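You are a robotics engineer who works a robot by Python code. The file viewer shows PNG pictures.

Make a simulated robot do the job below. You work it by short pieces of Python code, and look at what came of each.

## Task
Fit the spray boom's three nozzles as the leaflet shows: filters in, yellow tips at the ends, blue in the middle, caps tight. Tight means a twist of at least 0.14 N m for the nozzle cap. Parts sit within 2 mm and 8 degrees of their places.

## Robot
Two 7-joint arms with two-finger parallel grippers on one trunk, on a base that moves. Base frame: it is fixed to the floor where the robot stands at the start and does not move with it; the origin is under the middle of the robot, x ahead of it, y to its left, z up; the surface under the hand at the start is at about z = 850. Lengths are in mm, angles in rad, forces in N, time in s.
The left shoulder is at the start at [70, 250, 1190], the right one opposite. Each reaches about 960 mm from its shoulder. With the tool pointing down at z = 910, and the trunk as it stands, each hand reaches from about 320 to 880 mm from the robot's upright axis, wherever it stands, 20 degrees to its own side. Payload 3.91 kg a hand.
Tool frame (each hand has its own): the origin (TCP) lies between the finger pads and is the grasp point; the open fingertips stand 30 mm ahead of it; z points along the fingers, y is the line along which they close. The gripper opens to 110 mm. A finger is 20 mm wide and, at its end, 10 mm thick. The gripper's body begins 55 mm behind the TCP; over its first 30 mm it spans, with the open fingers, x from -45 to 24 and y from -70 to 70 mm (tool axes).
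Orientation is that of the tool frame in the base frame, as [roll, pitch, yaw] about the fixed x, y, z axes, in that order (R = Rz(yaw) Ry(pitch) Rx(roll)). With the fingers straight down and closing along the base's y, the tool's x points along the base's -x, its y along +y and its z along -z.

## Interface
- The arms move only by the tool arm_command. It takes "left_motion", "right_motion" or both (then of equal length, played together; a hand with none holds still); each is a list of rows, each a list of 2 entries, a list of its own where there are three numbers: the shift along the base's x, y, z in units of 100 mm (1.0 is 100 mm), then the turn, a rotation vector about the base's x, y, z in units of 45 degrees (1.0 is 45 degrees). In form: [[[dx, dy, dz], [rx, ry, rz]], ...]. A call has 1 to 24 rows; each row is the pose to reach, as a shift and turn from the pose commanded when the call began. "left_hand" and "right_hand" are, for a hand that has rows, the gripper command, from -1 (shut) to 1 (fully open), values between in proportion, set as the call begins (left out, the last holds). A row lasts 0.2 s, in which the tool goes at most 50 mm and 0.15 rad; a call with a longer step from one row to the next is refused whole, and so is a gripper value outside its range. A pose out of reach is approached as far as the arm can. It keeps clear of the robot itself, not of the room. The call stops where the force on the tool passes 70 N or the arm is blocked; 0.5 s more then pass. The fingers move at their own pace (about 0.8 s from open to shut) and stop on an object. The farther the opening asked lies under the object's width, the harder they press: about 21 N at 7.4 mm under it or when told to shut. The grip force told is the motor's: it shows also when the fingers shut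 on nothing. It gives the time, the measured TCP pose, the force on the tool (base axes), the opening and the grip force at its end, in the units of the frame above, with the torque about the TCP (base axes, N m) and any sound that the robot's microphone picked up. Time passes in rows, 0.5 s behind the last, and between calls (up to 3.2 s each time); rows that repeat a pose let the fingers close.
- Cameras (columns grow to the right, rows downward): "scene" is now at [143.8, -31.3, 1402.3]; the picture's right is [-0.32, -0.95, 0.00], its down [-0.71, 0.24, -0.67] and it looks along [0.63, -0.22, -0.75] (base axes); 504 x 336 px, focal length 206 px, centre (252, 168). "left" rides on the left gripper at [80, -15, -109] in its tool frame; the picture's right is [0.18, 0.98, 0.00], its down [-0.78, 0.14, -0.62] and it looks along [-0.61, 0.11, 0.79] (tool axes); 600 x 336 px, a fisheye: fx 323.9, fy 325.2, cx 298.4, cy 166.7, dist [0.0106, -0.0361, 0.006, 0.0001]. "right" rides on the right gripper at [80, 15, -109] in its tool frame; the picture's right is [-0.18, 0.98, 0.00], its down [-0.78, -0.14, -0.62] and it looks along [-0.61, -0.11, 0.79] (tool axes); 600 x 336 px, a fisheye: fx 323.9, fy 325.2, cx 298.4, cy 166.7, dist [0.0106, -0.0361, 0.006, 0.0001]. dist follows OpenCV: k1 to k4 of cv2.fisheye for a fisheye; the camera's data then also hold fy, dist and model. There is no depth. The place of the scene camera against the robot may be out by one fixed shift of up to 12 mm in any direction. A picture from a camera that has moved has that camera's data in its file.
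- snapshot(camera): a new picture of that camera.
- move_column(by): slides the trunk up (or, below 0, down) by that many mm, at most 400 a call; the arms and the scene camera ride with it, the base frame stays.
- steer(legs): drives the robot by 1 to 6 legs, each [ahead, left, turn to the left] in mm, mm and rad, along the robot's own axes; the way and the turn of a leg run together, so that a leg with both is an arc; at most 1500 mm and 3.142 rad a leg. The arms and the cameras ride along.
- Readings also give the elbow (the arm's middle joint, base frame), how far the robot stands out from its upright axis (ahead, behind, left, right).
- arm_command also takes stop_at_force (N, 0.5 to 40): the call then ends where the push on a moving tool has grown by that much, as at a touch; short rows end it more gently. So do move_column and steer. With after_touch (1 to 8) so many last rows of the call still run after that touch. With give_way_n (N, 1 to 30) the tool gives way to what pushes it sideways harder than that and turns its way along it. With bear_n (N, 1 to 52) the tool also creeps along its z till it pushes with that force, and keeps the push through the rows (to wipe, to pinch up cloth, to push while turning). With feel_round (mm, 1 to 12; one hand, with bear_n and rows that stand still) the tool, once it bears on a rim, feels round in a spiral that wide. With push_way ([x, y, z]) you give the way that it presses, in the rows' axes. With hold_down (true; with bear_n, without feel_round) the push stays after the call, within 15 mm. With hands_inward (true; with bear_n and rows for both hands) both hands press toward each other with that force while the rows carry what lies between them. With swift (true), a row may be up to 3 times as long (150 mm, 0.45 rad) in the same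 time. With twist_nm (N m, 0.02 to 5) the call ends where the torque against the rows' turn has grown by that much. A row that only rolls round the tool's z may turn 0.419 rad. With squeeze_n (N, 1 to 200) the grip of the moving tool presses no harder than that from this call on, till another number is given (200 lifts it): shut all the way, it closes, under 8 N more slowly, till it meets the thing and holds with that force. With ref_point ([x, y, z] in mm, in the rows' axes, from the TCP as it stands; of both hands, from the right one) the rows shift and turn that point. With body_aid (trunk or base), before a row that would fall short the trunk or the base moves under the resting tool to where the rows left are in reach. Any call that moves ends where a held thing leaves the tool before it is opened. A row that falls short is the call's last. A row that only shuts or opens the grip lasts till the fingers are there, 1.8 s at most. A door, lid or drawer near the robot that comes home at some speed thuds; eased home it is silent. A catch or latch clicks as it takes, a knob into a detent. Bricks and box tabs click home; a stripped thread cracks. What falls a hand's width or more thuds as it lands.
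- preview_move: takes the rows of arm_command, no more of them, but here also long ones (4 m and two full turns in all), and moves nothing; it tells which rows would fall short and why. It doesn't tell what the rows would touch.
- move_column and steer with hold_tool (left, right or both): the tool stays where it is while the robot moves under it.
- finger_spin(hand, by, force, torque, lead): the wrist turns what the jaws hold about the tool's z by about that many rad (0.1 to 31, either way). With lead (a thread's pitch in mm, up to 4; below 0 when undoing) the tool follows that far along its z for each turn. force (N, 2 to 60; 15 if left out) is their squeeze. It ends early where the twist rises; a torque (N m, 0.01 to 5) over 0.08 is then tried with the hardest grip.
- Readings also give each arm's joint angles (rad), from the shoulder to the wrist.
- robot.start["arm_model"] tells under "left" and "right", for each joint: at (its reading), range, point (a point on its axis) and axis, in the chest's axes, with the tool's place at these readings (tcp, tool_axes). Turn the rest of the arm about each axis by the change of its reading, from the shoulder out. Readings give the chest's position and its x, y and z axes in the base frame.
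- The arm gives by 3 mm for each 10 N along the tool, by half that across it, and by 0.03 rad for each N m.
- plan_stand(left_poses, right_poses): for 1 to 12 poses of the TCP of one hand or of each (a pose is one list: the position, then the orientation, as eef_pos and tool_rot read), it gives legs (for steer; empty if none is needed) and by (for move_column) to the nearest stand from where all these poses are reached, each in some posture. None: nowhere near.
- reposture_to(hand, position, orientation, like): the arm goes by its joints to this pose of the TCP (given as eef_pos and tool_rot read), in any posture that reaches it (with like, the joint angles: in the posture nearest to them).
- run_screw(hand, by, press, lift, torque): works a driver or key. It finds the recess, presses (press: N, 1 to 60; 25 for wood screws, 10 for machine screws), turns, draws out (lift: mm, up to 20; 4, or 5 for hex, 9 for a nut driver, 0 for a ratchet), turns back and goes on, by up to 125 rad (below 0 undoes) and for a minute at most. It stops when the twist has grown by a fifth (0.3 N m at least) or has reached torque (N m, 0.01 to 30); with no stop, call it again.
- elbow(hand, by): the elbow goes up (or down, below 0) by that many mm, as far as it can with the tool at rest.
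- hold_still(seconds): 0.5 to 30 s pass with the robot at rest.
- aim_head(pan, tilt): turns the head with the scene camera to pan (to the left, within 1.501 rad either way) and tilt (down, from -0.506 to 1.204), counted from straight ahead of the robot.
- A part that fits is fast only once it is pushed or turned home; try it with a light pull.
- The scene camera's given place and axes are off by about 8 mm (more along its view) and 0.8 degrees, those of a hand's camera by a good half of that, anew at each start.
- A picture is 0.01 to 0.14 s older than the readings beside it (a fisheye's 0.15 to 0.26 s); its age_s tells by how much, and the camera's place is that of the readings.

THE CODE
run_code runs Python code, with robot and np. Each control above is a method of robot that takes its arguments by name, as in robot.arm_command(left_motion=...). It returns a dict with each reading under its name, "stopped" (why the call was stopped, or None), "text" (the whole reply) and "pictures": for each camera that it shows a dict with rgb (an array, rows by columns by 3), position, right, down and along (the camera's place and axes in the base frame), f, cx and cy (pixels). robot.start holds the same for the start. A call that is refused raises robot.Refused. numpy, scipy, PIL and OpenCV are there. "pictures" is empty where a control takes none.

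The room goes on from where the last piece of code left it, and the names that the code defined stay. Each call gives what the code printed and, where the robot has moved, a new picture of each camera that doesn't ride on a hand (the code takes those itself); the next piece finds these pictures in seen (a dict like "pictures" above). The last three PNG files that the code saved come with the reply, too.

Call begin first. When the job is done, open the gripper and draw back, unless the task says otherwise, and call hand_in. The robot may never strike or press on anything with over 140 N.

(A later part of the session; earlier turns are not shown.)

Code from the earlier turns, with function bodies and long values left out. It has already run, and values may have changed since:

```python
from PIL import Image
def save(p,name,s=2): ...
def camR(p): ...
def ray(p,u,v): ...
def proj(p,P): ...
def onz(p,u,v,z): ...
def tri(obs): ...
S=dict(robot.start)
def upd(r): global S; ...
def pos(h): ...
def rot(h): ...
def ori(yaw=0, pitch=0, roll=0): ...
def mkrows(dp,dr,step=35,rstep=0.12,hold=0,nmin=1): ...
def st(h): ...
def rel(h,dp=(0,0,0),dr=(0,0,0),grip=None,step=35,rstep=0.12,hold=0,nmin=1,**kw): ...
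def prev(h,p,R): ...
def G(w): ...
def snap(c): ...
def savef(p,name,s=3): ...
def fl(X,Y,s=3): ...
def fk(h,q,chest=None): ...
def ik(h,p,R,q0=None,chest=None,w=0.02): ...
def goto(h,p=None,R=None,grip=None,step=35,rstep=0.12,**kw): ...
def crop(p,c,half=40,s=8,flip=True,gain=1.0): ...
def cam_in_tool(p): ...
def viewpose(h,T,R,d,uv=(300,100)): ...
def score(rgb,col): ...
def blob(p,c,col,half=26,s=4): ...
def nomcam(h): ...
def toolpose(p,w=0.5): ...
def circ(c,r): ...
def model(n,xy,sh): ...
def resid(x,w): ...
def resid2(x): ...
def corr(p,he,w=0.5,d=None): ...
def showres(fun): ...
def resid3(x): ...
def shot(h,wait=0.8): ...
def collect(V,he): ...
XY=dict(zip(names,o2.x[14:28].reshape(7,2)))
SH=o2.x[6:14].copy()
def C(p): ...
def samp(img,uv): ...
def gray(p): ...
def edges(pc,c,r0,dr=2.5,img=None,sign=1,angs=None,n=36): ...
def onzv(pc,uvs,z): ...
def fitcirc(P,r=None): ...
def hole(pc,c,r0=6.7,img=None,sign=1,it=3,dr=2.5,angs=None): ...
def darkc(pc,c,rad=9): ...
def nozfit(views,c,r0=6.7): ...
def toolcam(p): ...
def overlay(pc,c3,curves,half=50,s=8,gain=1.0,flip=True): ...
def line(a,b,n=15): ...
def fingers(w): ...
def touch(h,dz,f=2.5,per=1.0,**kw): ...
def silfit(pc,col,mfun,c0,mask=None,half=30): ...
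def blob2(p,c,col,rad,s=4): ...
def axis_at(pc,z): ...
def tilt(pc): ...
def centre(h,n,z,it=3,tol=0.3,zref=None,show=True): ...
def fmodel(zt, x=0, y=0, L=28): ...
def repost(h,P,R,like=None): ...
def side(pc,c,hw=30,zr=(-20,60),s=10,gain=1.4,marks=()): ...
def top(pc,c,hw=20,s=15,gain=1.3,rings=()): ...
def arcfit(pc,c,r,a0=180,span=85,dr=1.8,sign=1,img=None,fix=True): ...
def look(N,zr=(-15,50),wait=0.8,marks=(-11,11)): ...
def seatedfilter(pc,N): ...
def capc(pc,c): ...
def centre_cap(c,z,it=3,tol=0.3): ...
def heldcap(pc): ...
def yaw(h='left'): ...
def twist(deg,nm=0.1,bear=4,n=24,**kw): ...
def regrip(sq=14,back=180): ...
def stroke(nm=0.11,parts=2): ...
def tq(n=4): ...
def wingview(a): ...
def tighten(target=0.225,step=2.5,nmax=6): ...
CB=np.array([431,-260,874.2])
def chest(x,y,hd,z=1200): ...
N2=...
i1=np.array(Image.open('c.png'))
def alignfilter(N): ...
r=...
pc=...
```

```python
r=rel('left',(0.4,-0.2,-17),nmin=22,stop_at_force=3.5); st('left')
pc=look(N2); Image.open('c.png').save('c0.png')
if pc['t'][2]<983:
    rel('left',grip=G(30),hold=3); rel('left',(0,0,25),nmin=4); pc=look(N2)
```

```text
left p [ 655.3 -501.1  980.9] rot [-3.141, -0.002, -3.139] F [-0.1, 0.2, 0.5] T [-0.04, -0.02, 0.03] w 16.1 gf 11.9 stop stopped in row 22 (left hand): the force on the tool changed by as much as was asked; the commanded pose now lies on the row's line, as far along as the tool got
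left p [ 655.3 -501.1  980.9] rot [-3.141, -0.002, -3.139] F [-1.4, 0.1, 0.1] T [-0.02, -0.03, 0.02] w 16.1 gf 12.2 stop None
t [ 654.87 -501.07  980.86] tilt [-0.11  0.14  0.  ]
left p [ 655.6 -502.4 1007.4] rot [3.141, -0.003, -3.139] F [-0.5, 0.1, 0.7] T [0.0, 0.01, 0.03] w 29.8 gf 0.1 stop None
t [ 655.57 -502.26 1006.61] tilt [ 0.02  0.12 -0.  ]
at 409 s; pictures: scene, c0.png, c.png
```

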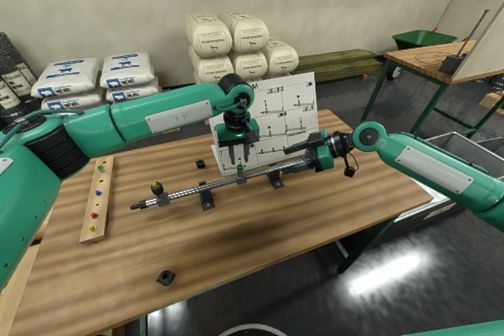

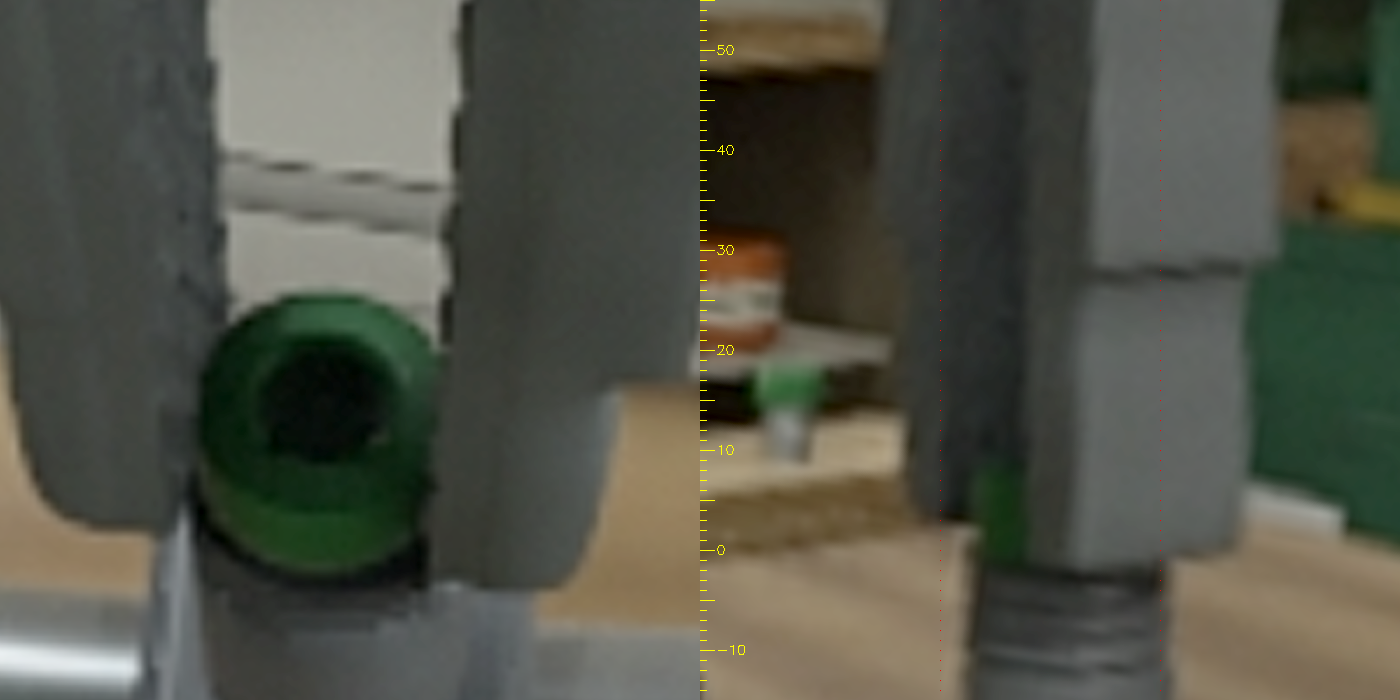

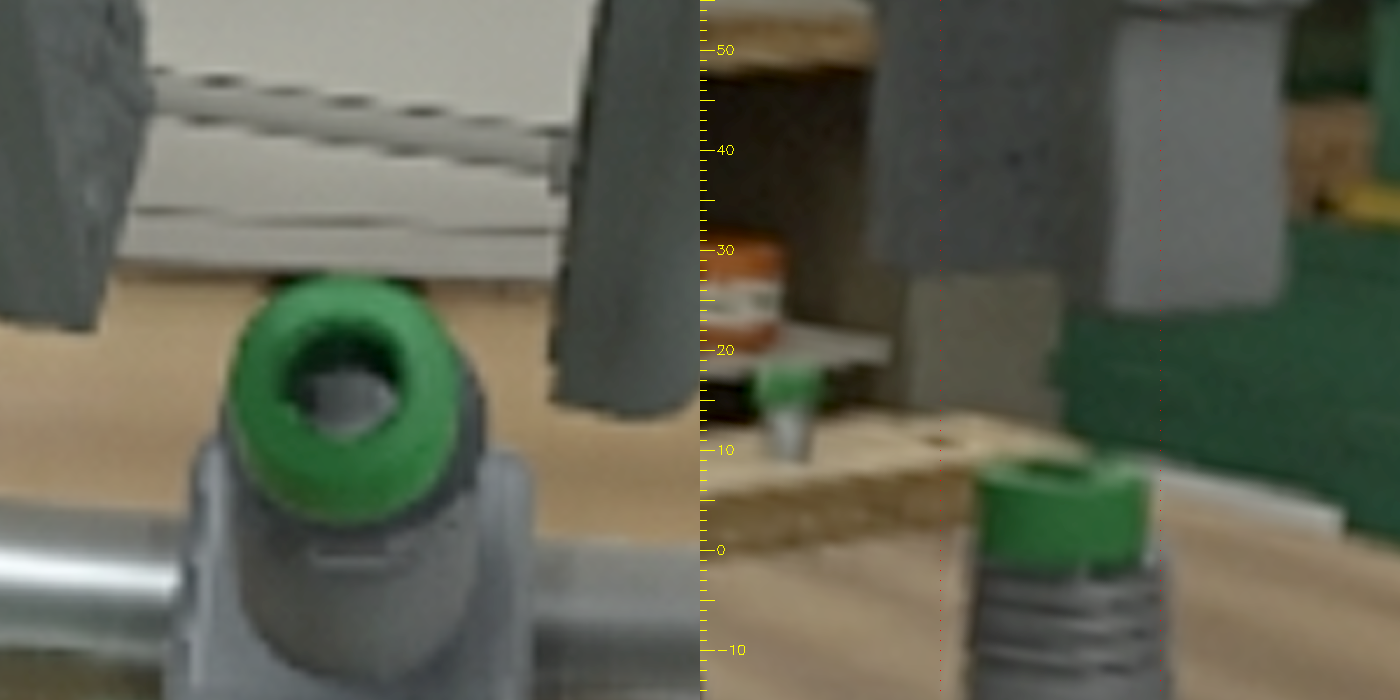

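```python
SH[1]=883.3; SH[4]=6.0
def gotip(n,yw):
    goto('left',[*XY[n],1040],ori(yw,0),grip=G(32)); goto('left',[*XY[n],920],ori(yw,0))
    pc,xy=centre('left',n,920,2); i1=np.array(Image.open('c.png'))
    rel('left',(0,0,903.2-pc['t'][2]),nmin=4,stop_at_force=5); st('left')
    pc,xy=centre('left',n,903.2)
    Image.fromarray(np.hstack([i1,np.array(Image.open('c.png'))])).save('c.png'); return pc
rel('left',(0,0,50)); pc=gotip('blue',5)
```

```text
blue xy [733.25 -37.43] fit [-0.64  0.9 ] off [-1.08 -0.34] z 920.2 tilt [-0.21 -0.    0.  ]
blue xy [734.08 -38.46] fit [-0.45  0.73] off [0.37 0.05] z 920.67 tilt [-0.13 -0.04 -0.  ]
left p [732.3 -37.6 902.6] rot [-3.138, 0.0, -3.054] F [1.1, 0.5, -0.2] T [-0.03, 0.0, 0.02] w 32.2 gf 0.1 stop None
blue xy [733.08 -37.97] fit [-0.56  0.53] off [ 0.33 -0.13] z 902.78 tilt [-0.19 -0.02 -0.  ]
blue xy [733.06 -37.94] fit [-0.6   0.47] off [ 0.33 -0.18] z 902.78 tilt [-0.13 -0.02 -0.  ]
blue xy [733.11 -37.98] fit [-0.6  0.5] off [ 0.32 -0.17] z 902.78 tilt [-0.13 -0.02 -0.  ]
at 421 s; pictures: scene, c.png
```

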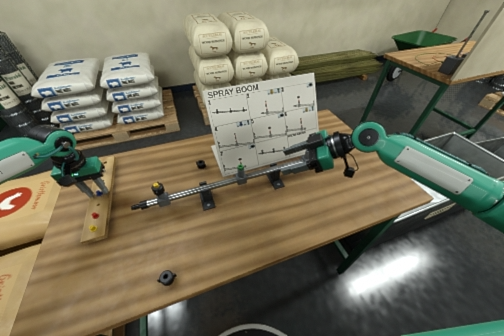

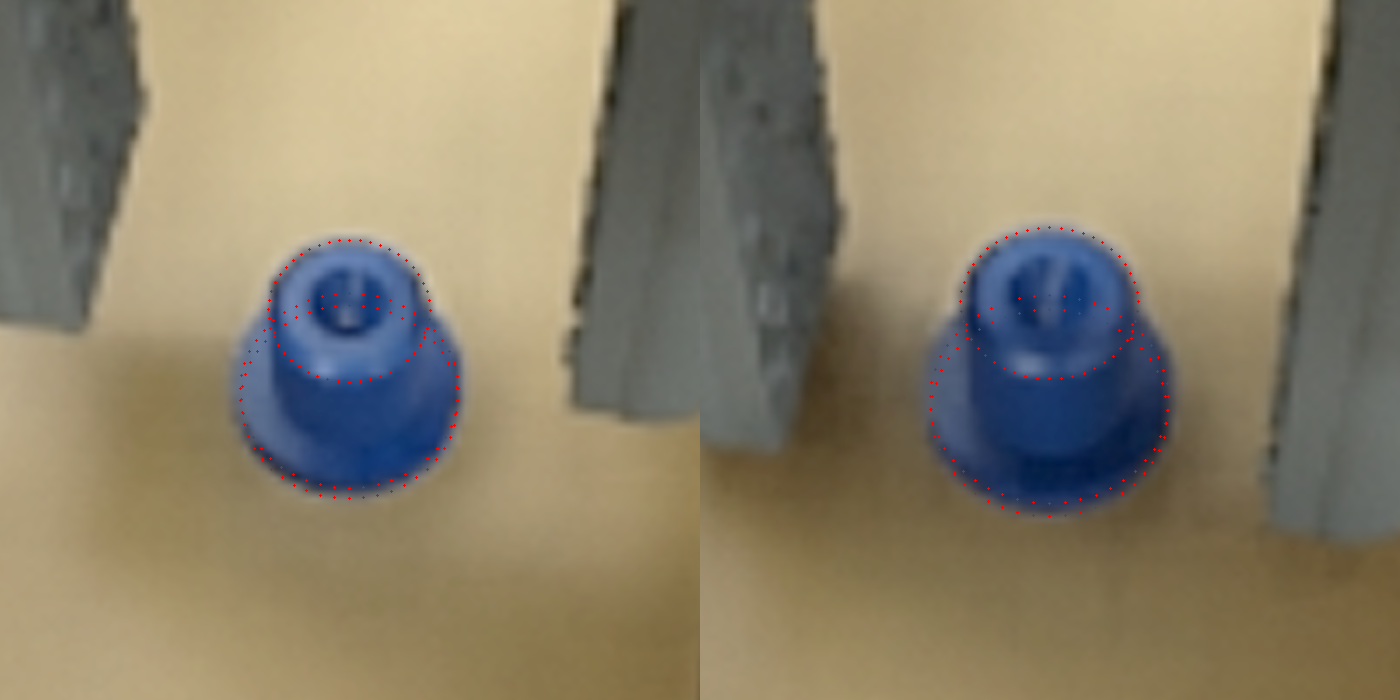

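```python
def carrytip(N):
    rel('left',grip=-1,squeeze_n=14,hold=8); st('left')
    r=rel('left',(0,0,20),nmin=10,stop_at_force=6); st('left'); assert not r['stopped'] and 9<S['left_grip_width']<13
    rel('left',(0,0,130)); goto('left',[*N[:2],1055],ori(0,0)); goto('left',[*N[:2],1012],ori(0,0))
def aligntip(N):
    pc=look(N); c,c2=seatedfilter(pc,N); tb=axis_at(pc,pc['t'][2]-34.9); tt=axis_at(pc,pc['t'][2]-19.8); print('axis',tb)
    Image.fromarray(np.hstack([top(pc,axis_at(pc,N[2]+8),15,20,rings=(5,8.5)),top(pc,axis_at(pc,N[2]),15,20,rings=(8.5,11)),top(pc,tt,15,20,rings=(6,3),gain=1.8)])).save('c0.png'); return pc
carrytip(N2); pc=aligntip(N2)
```

```text
left p [734.4 -37.4 902.8] rot [3.137, -0.003, -3.053] F [0.2, 0.5, -0.2] T [0.01, 0.0, 0.03] w 10.7 gf 12.7 stop None
left p [731.9 -37.7 923.5] rot [3.137, -0.003, -3.053] F [0.2, -0.8, -0.3] T [0.01, 0.02, 0.0] w 10.7 gf 12.3 stop None
left p [ 656.3 -499.6 1012.5] rot [3.137, 0.002, 3.138] F [0.1, -0.2, 0.2] T [0.0, 0.0, -0.04] w 10.7 gf 13.0 stop None
t [ 656.67 -500.03 1013.17] tilt [ 0.33 -0.11  0.  ]
filter outer [ 655.35 -501.91  949.61] 0.14 hole [ 654.14 -502.68  957.61] 4.21 0.16
axis [ 656.73 -499.83  978.27]
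at 434 s; pictures: scene, c.png, c0.png
```

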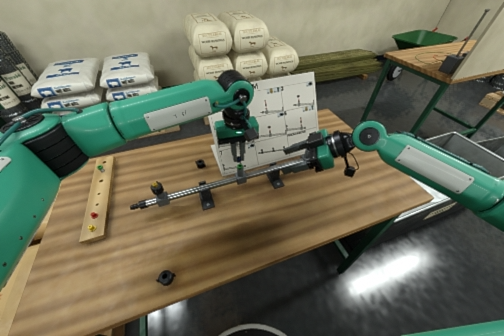

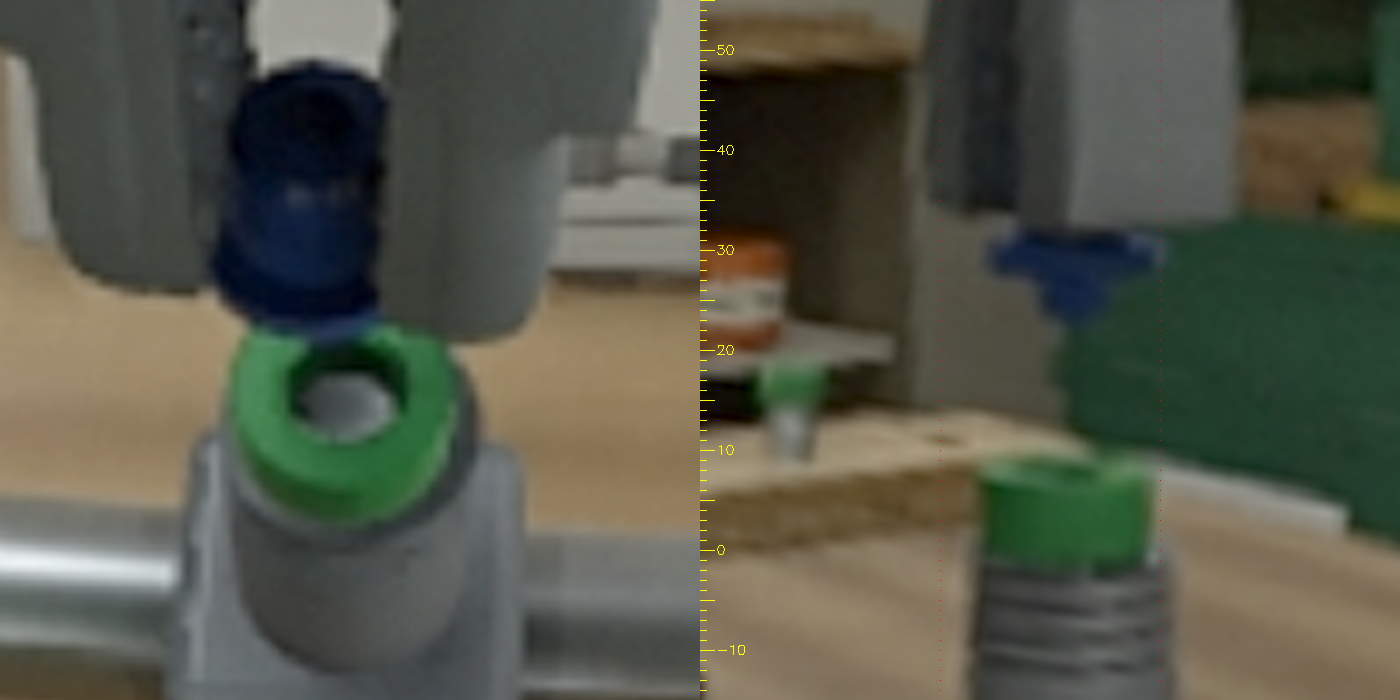

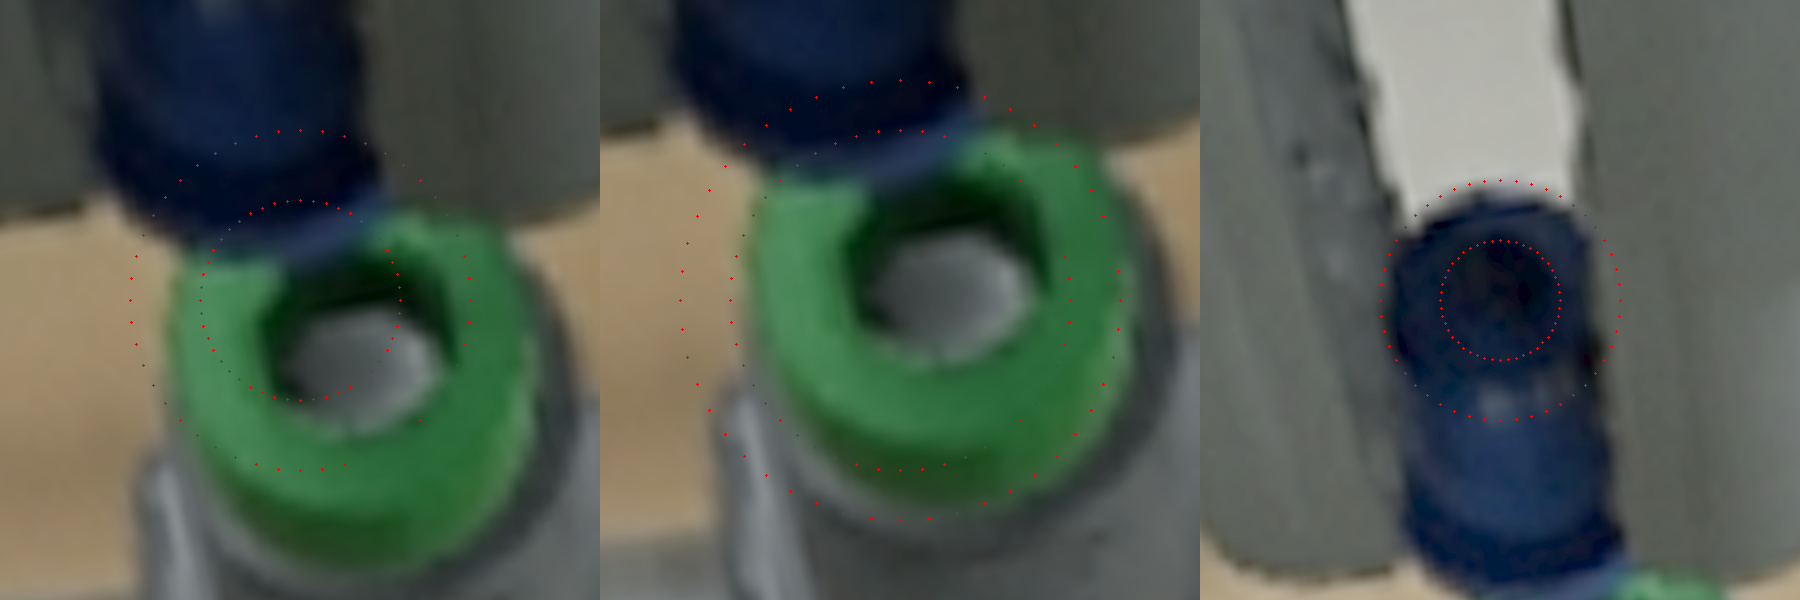

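```python
rel('left',(-1.9,-2.6,0),dr=np.radians([-0.3,0.1,0]),nmin=2); pc=aligntip(N2)
```

```text
left p [ 654.6 -502.9 1013.8] rot [-3.139, -0.002, 3.138] F [-0.6, 0.5, 0.5] T [-0.01, 0.0, 0.02] w 10.7 gf 12.7 stop None
t [ 654.4  -502.96 1013.6 ] tilt [-0.15  0.12  0.  ]
filter outer [ 655.62 -502.12  949.61] 0.2 hole [ 653.45 -502.84  957.61] 3.76 0.02
axis [ 654.32 -503.05  978.7 ]
at 435 s; pictures: scene, c.png, c0.png
```

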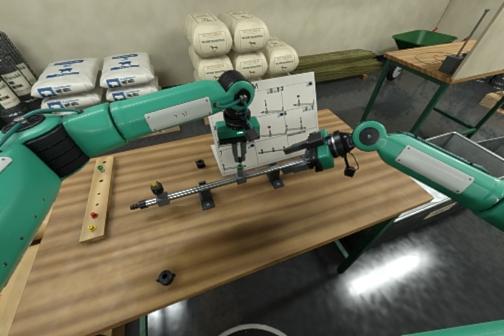

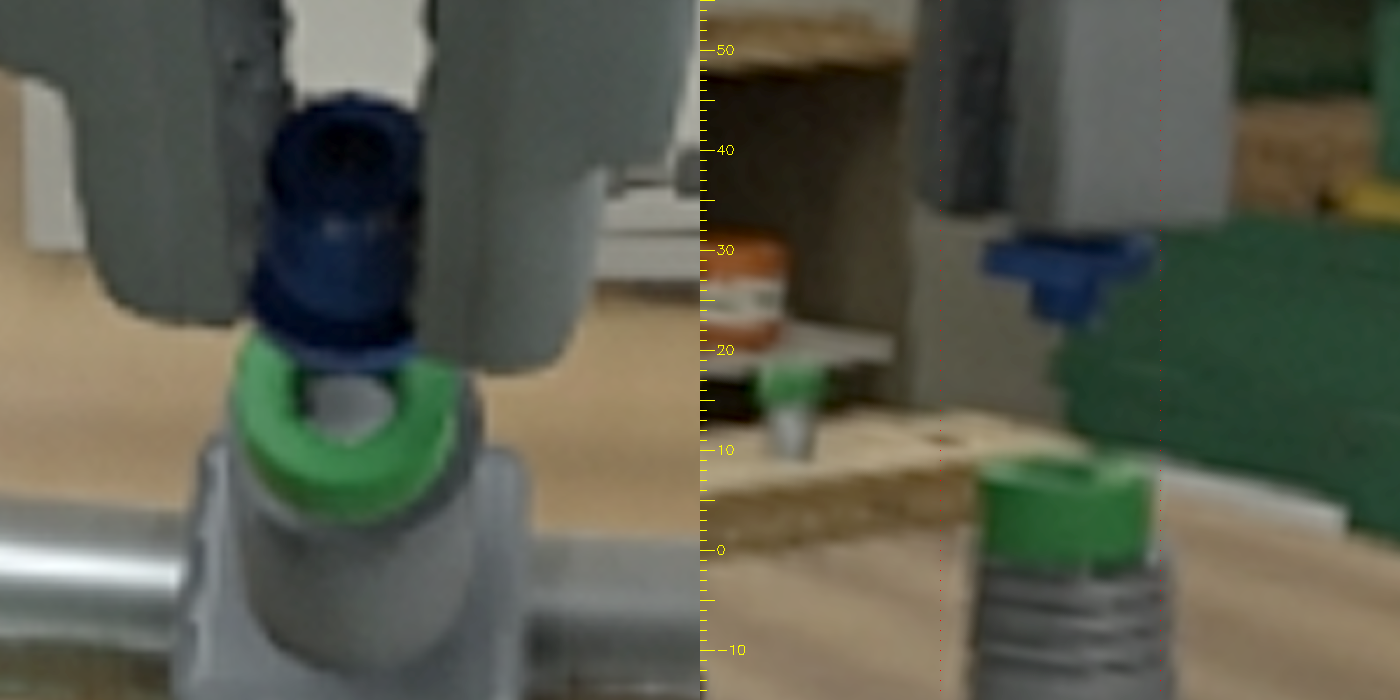

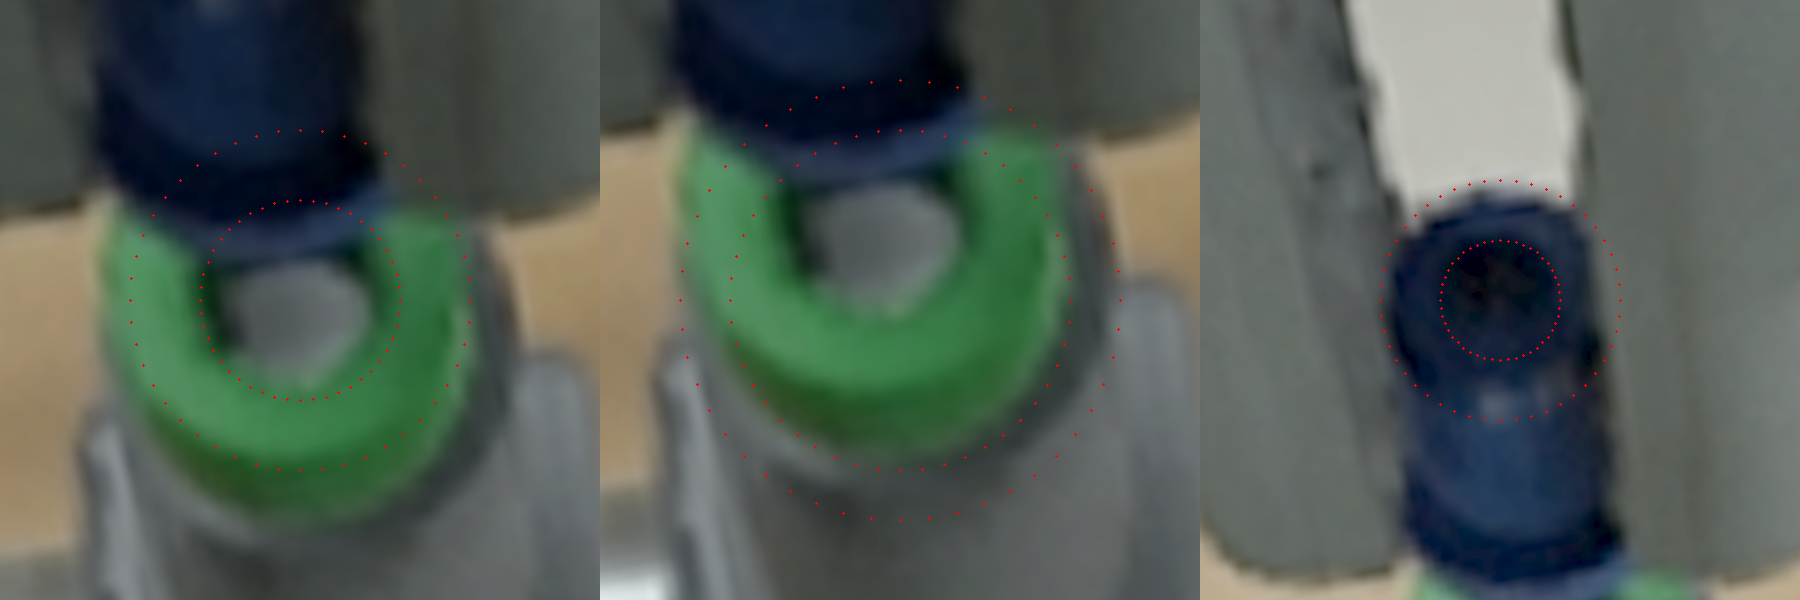

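```python
rel('left',(0.8,0.4,-12),nmin=4,stop_at_force=4); pc=look(N2); Image.open('c.png').save('c0.png')
r=touch('left',-12,3,0.7); st('left'); pc=look(N2)
```

```text
left p [ 654.3 -501.9 1001.1] rot [-3.139, -0.002, 3.138] F [0.5, -0.1, -0.7] T [-0.01, -0.01, 0.0] w 10.7 gf 12.4 stop None
t [ 654.46 -502.05 1001.06] tilt [-0.14  0.11  0.  ]
left p [ 655.7 -501.9  993.6] rot [-3.139, -0.002, 3.138] F [0.0, 0.3, -0.8] T [-0.02, -0.01, 0.06] w 10.7 gf 12.5 stop stopped in row 16 (left hand): the force on the tool changed by as much as was asked; the commanded pose now lies on the row's line, as far along as the tool got
left p [ 655.7 -501.9  993.6] rot [-3.139, -0.002, 3.138] F [0.4, 0.2, 0.4] T [-0.01, 0.0, -0.01] w 10.7 gf 12.6 stop None
t [ 655.68 -501.73  993.38] tilt [-0.14  0.13  0.  ]
at 442 s; pictures: scene, c0.png, c.png
```

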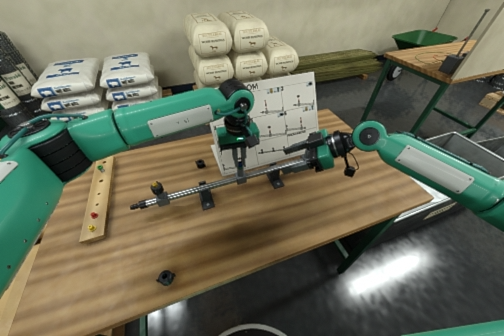

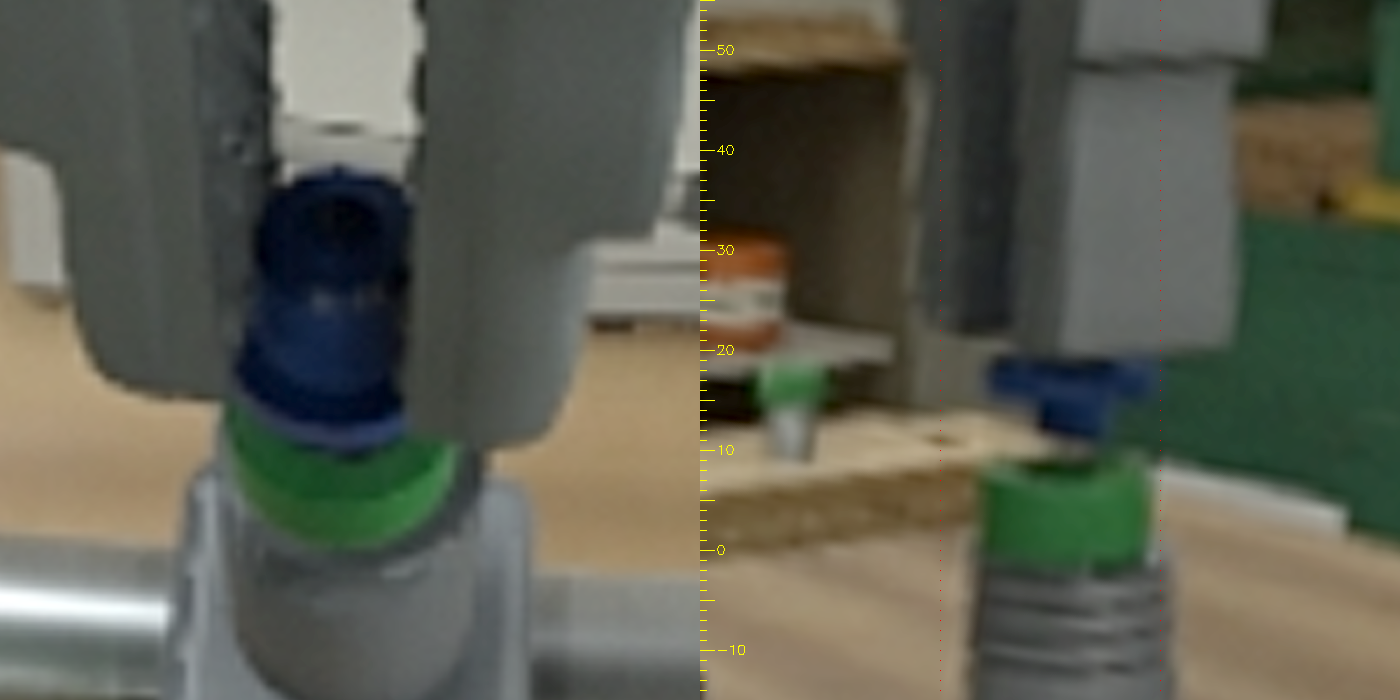

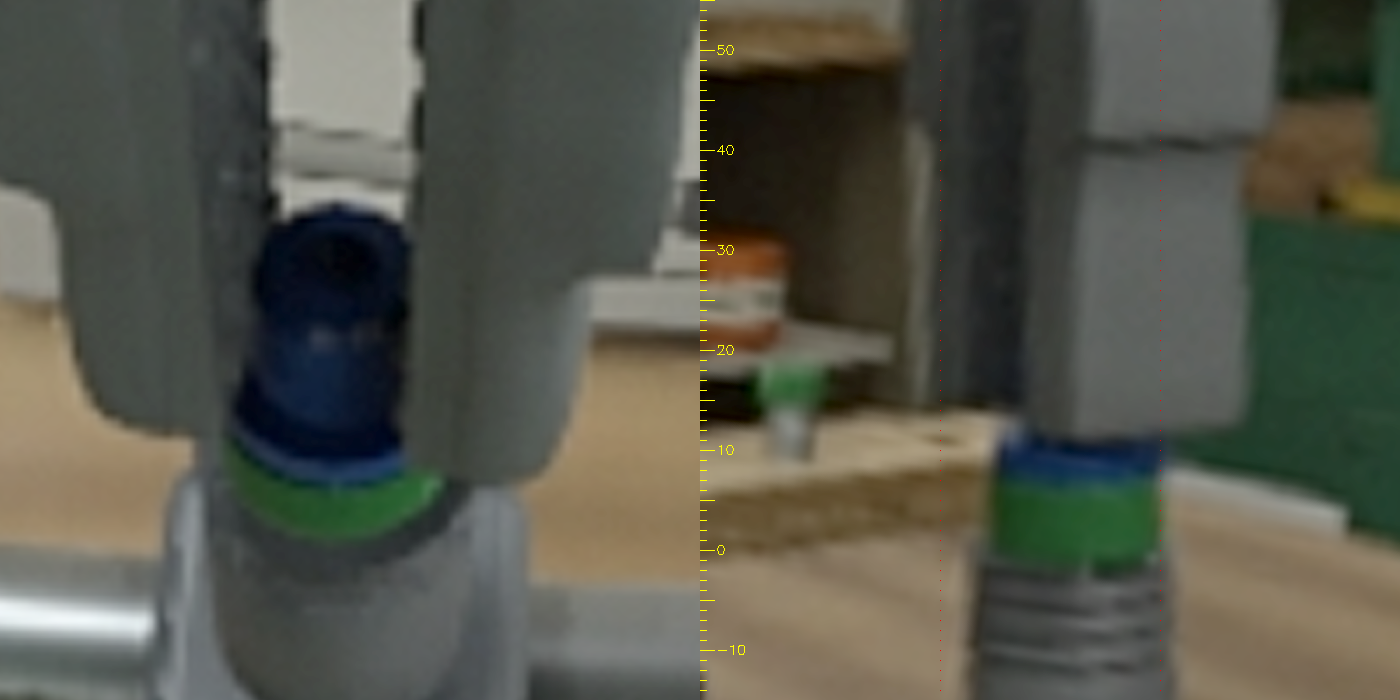

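```python
rel('left',(-0.8,0.1,0),nmin=2); pc=look(N2); Image.open('c.png').save('c0.png')
rel('left',grip=G(28),hold=3); rel('left',(0,0,35),nmin=5); pc=look(N2)
def tipc(pc,N,col):
    mf=lambda xy:np.vstack([circ((*xy,N[2]+8),8.75),circ((*xy,N[2]+11),8.75),circ((*xy,N[2]+23),6)])
    xy,q=silfit(pc,col,mf,N[:2]); print('tip',xy,q); return xy
tipc(pc,N2,'blue')
```

```text
left p [ 655.3 -502.9  993.5] rot [-3.139, -0.002, 3.138] F [0.1, -0.5, 0.1] T [-0.01, -0.02, 0.03] w 10.7 gf 12.5 stop None
t [ 655.4  -502.34  993.14] tilt [-0.15  0.12  0.  ]
left p [ 654.4 -503.4 1028.4] rot [-3.141, -0.004, 3.138] F [0.2, -0.1, -0.2] T [0.04, 0.03, 0.02] w 27.8 gf 0.0 stop None
t [ 654.67 -502.07 1028.65] tilt [-0.04  0.14  0.  ]
tip [ 655.31 -502.16] [0.19 0.51]
at 446 s; pictures: scene, c0.png, c.png
```

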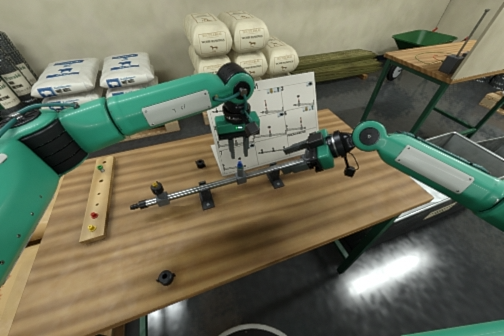

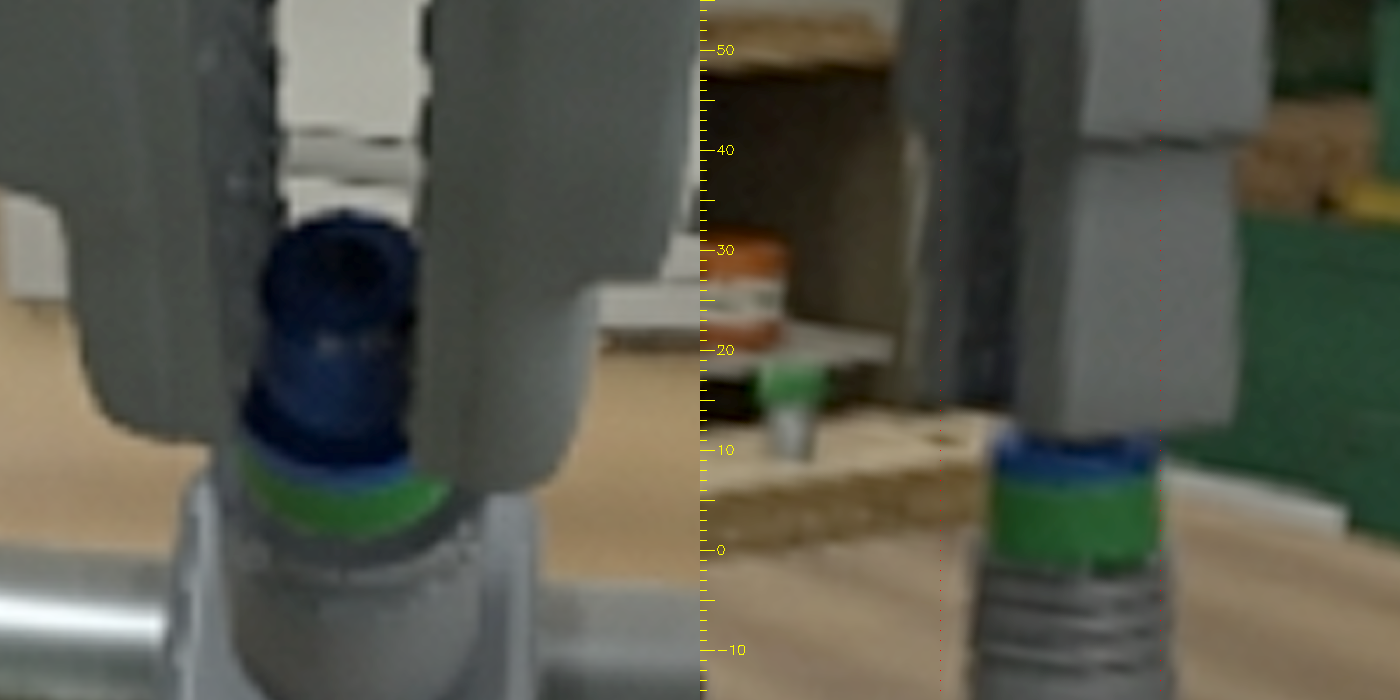

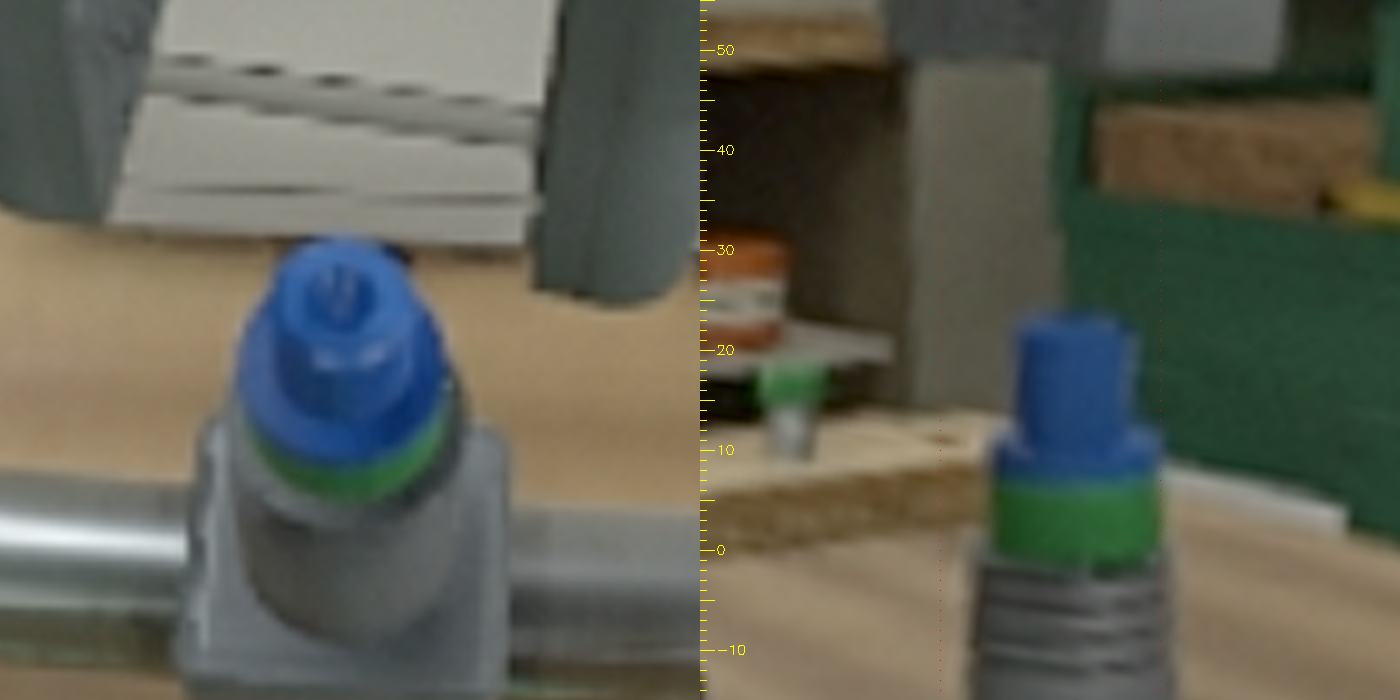

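```python
rel('left',(0,0,35)); goto('left',[500,-330,1060],ori(45,0),grip=G(54))
prev('left',[431,-260,888],ori(60,0))
goto('left',[435,-260,950],ori(60,0)); print(S['left_joint angles'])
pc=C(shot('left')); cc,r_,res=capc(pc,darkc(pc,CB,18)); print(cc,r_,res)
Image.fromarray(top(pc,(*cc[:2],869.5),35,10,1.6,rings=(21.6,))).save('c.png')
```

```text
every row is in reach
[1.292, 0.902, -1.525, 2.468, -1.819, 1.595, -0.393]
[ 413.6  -257.33  874.2 ] 6.626940174699159 0.06923760795911127
at 451 s; pictures: scene, c.png
```

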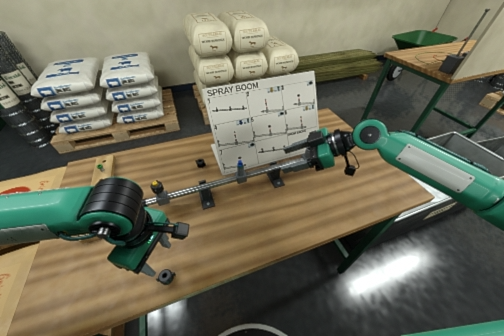

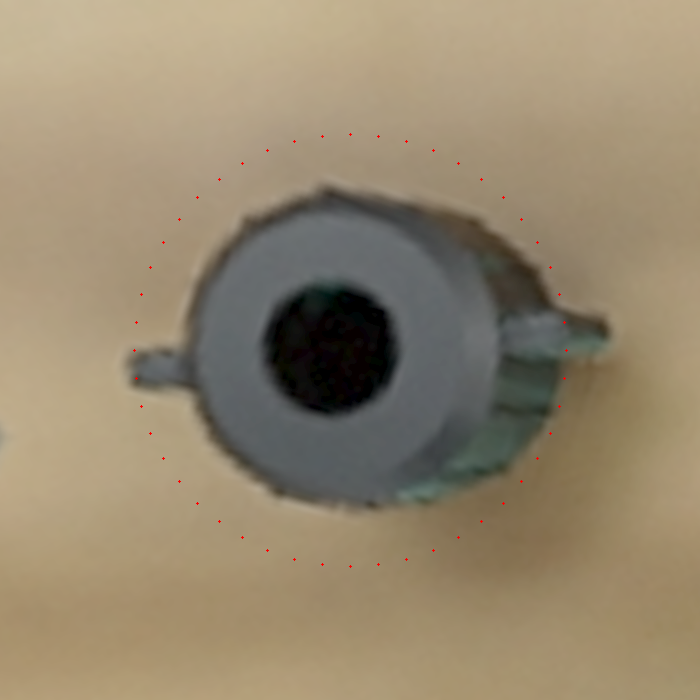

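```python
CB=cc.copy()
r=upd(robot.move_column(by=90)); print(r['stopped'],S['chest position']); st('left'); st('right')
goto('left',[435,-260,950],ori(95,0))
prev('left',[*CB[:2],888],ori(95,0))
goto('left',[*CB[:2],912],ori(95,0)); print(S['left_joint angles'],S['chest position'])
pc,cc=centre_cap(CB,912,2); i1=np.array(Image.open('c.png'))
rel('left',(0,0,888.5-pc['t'][2]),nmin=5,stop_at_force=5); st('left')
pc,cc=centre_cap(CB,888.5)
Image.fromarray(np.hstack([i1,np.array(Image.open('c.png'))])).save('c.png')
```

```text
None [63.6, -390.1, 1301.8]
left p [ 435.6 -260.  1038.2] rot [3.14, 0.0, -2.094] F [-0.6, -0.3, -0.3] T [0.02, 0.0, 0.0] w 53.9 gf 0.0 stop None
right p [ 582.8 -641.5 1111.6] rot [-3.133, 1.009, -1.996] F [0.2, 1.0, -0.1] T [0.03, 0.02, -0.03] w 69.9 gf 0.0 stop None
every row is in reach
[0.983, 0.881, -1.651, 2.354, -2.222, 1.471, 0.183] [63.6, -389.5, 1301.2]
cap [ 412.91 -257.86  874.2 ] 6.59 0.1 off [-1.83  0.14] z 911.73 tilt [ 0.07 -0.17 -0.  ]
cap [ 413.28 -258.23  874.2 ] 6.61 0.08 off [-0.28  0.  ] z 911.54 tilt [ 0.16 -0.24 -0.  ]
left p [ 412.6 -257.1  888.5] rot [-3.14, 0.004, -1.484] F [-0.3, -0.2, 0.4] T [0.01, 0.06, 0.02] w 53.9 gf 0.1 stop None
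cap [ 412.33 -257.1   874.2 ] 6.69 0.06 off [-0.61  0.81] z 889.02 tilt [ 0.2  -0.21 -0.  ]
cap [ 413.01 -257.12  874.2 ] 6.65 0.05 off [ 0.26 -0.34] z 888.3 tilt [ 0.16 -0.22 -0.  ]
cap [ 412.18 -257.42  874.2 ] 6.64 0.05 off [-0.5  -0.13] z 888.42 tilt [ 0.16 -0.18 -0.  ]
at 463 s; pictures: scene, c.png
```

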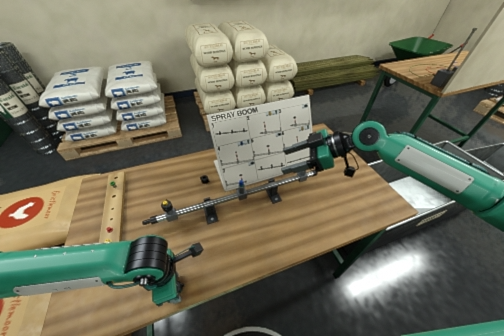

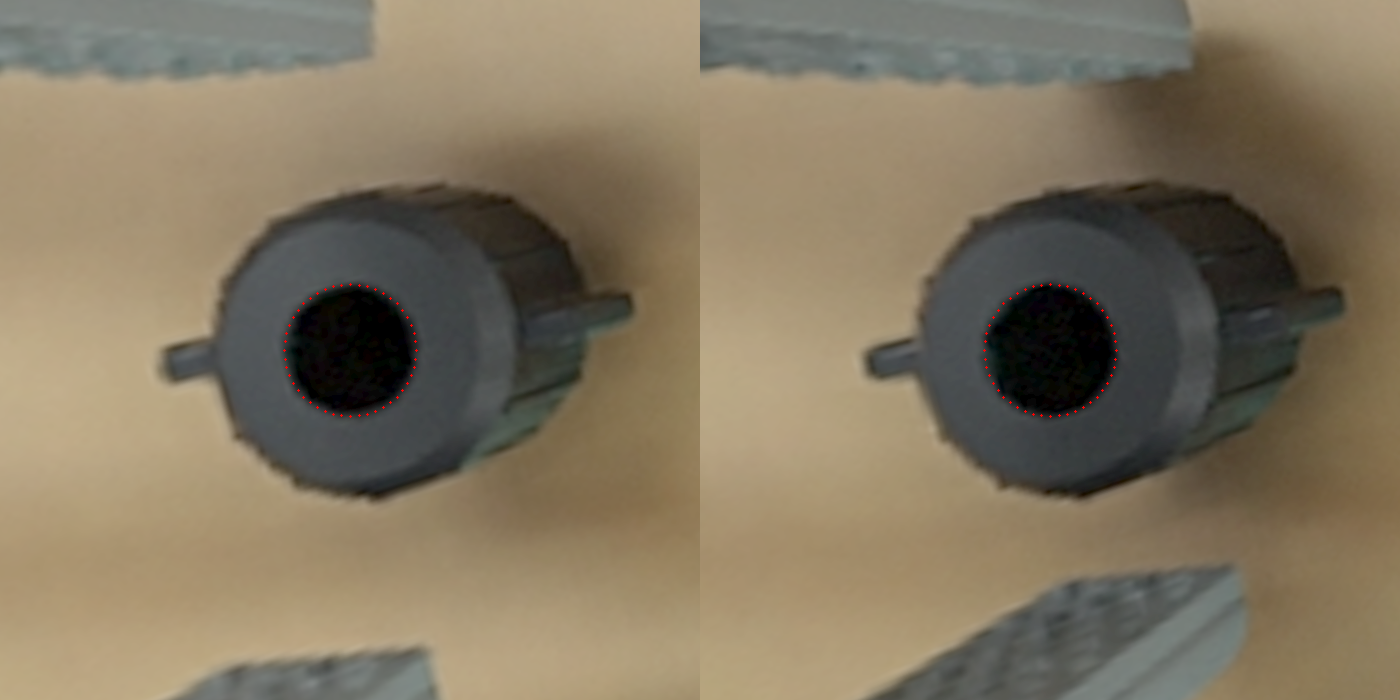

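```python
rel('left',grip=-1,squeeze_n=14,hold=8); a=shot('left'); st('left'); pc=C(a); ZC=pc['t'][2]-CB[2]; heldcap(pc)
assert 27<S['left_grip_width']<32
rel('left',(0,0,20),nmin=5,stop_at_force=6); rel('left',(40,0,130)); goto('left',[560,-400,1150],ori(180,0))
r=upd(robot.move_column(by=-90)); st('left'); st('right')
goto('left',[*N2[:2],1060],ori(180,0)); goto('left',[*N2[:2],1042],ori(180,0))
def aligncap(N,col):
    pc=look(N,zr=(0,70)); a0=(yaw()+180)%360
    fl_,r_,res=arcfit(pc,(*N[:2],N[2]+8),8.75,a0=a0,span=70,sign=-1,img=score(pc['rgb'],col) if col=='blue' else pc['rgb'][...,0].astype(float))
    print('flange',fl_,round(res,2),'axis',axis_at(pc,958),'d',(fl_-axis_at(pc,958))[:2])
    i1=top(pc,axis_at(pc,N[2]+8),17.5,20,rings=(8.75,)); i2=top(pc,axis_at(pc,pc['t'][2]-ZC),17.5,20,gain=1.8,rings=(6.6,))
    Image.fromarray(np.hstack([i1,i2])).save('c0.png'); return pc
pc=aligncap(N2,'blue')
```

```text
left p [ 412.  -257.5  888.3] rot [3.137, -0.001, -1.485] F [0.2, -0.2, 0.1] T [0.02, -0.02, 0.05] w 29.1 gf 13.1 stop None
held cap (tool) [-0.7   0.29 14.17] 6.59 0.1
left p [ 557.2 -398.9 1060.8] rot [3.141, 0.0, 0.0] F [-0.3, -0.3, 0.3] T [0.0, -0.01, 0.0] w 29.1 gf 13.2 stop None
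right p [ 581.2 -642.5 1023.5] rot [-3.13, 1.009, -1.994] F [-0.8, -0.4, -0.2] T [0.0, 0.0, 0.0] w 69.9 gf 0.0 stop None
left p [ 654.8 -503.2 1042. ] rot [-3.14, -0.002, -0.001] F [0.1, -1.0, 0.2] T [0.03, 0.0, 0.0] w 29.1 gf 12.6 stop None
t [ 655.8  -502.83 1042.46] tilt [ 0.12 -0.11  0.  ]
flange [ 654.41 -502.99  957.61] 0.1 axis [ 655.96 -502.66  958.  ] d [-1.55 -0.33]
at 478 s; pictures: scene, c.png, c0.png
```

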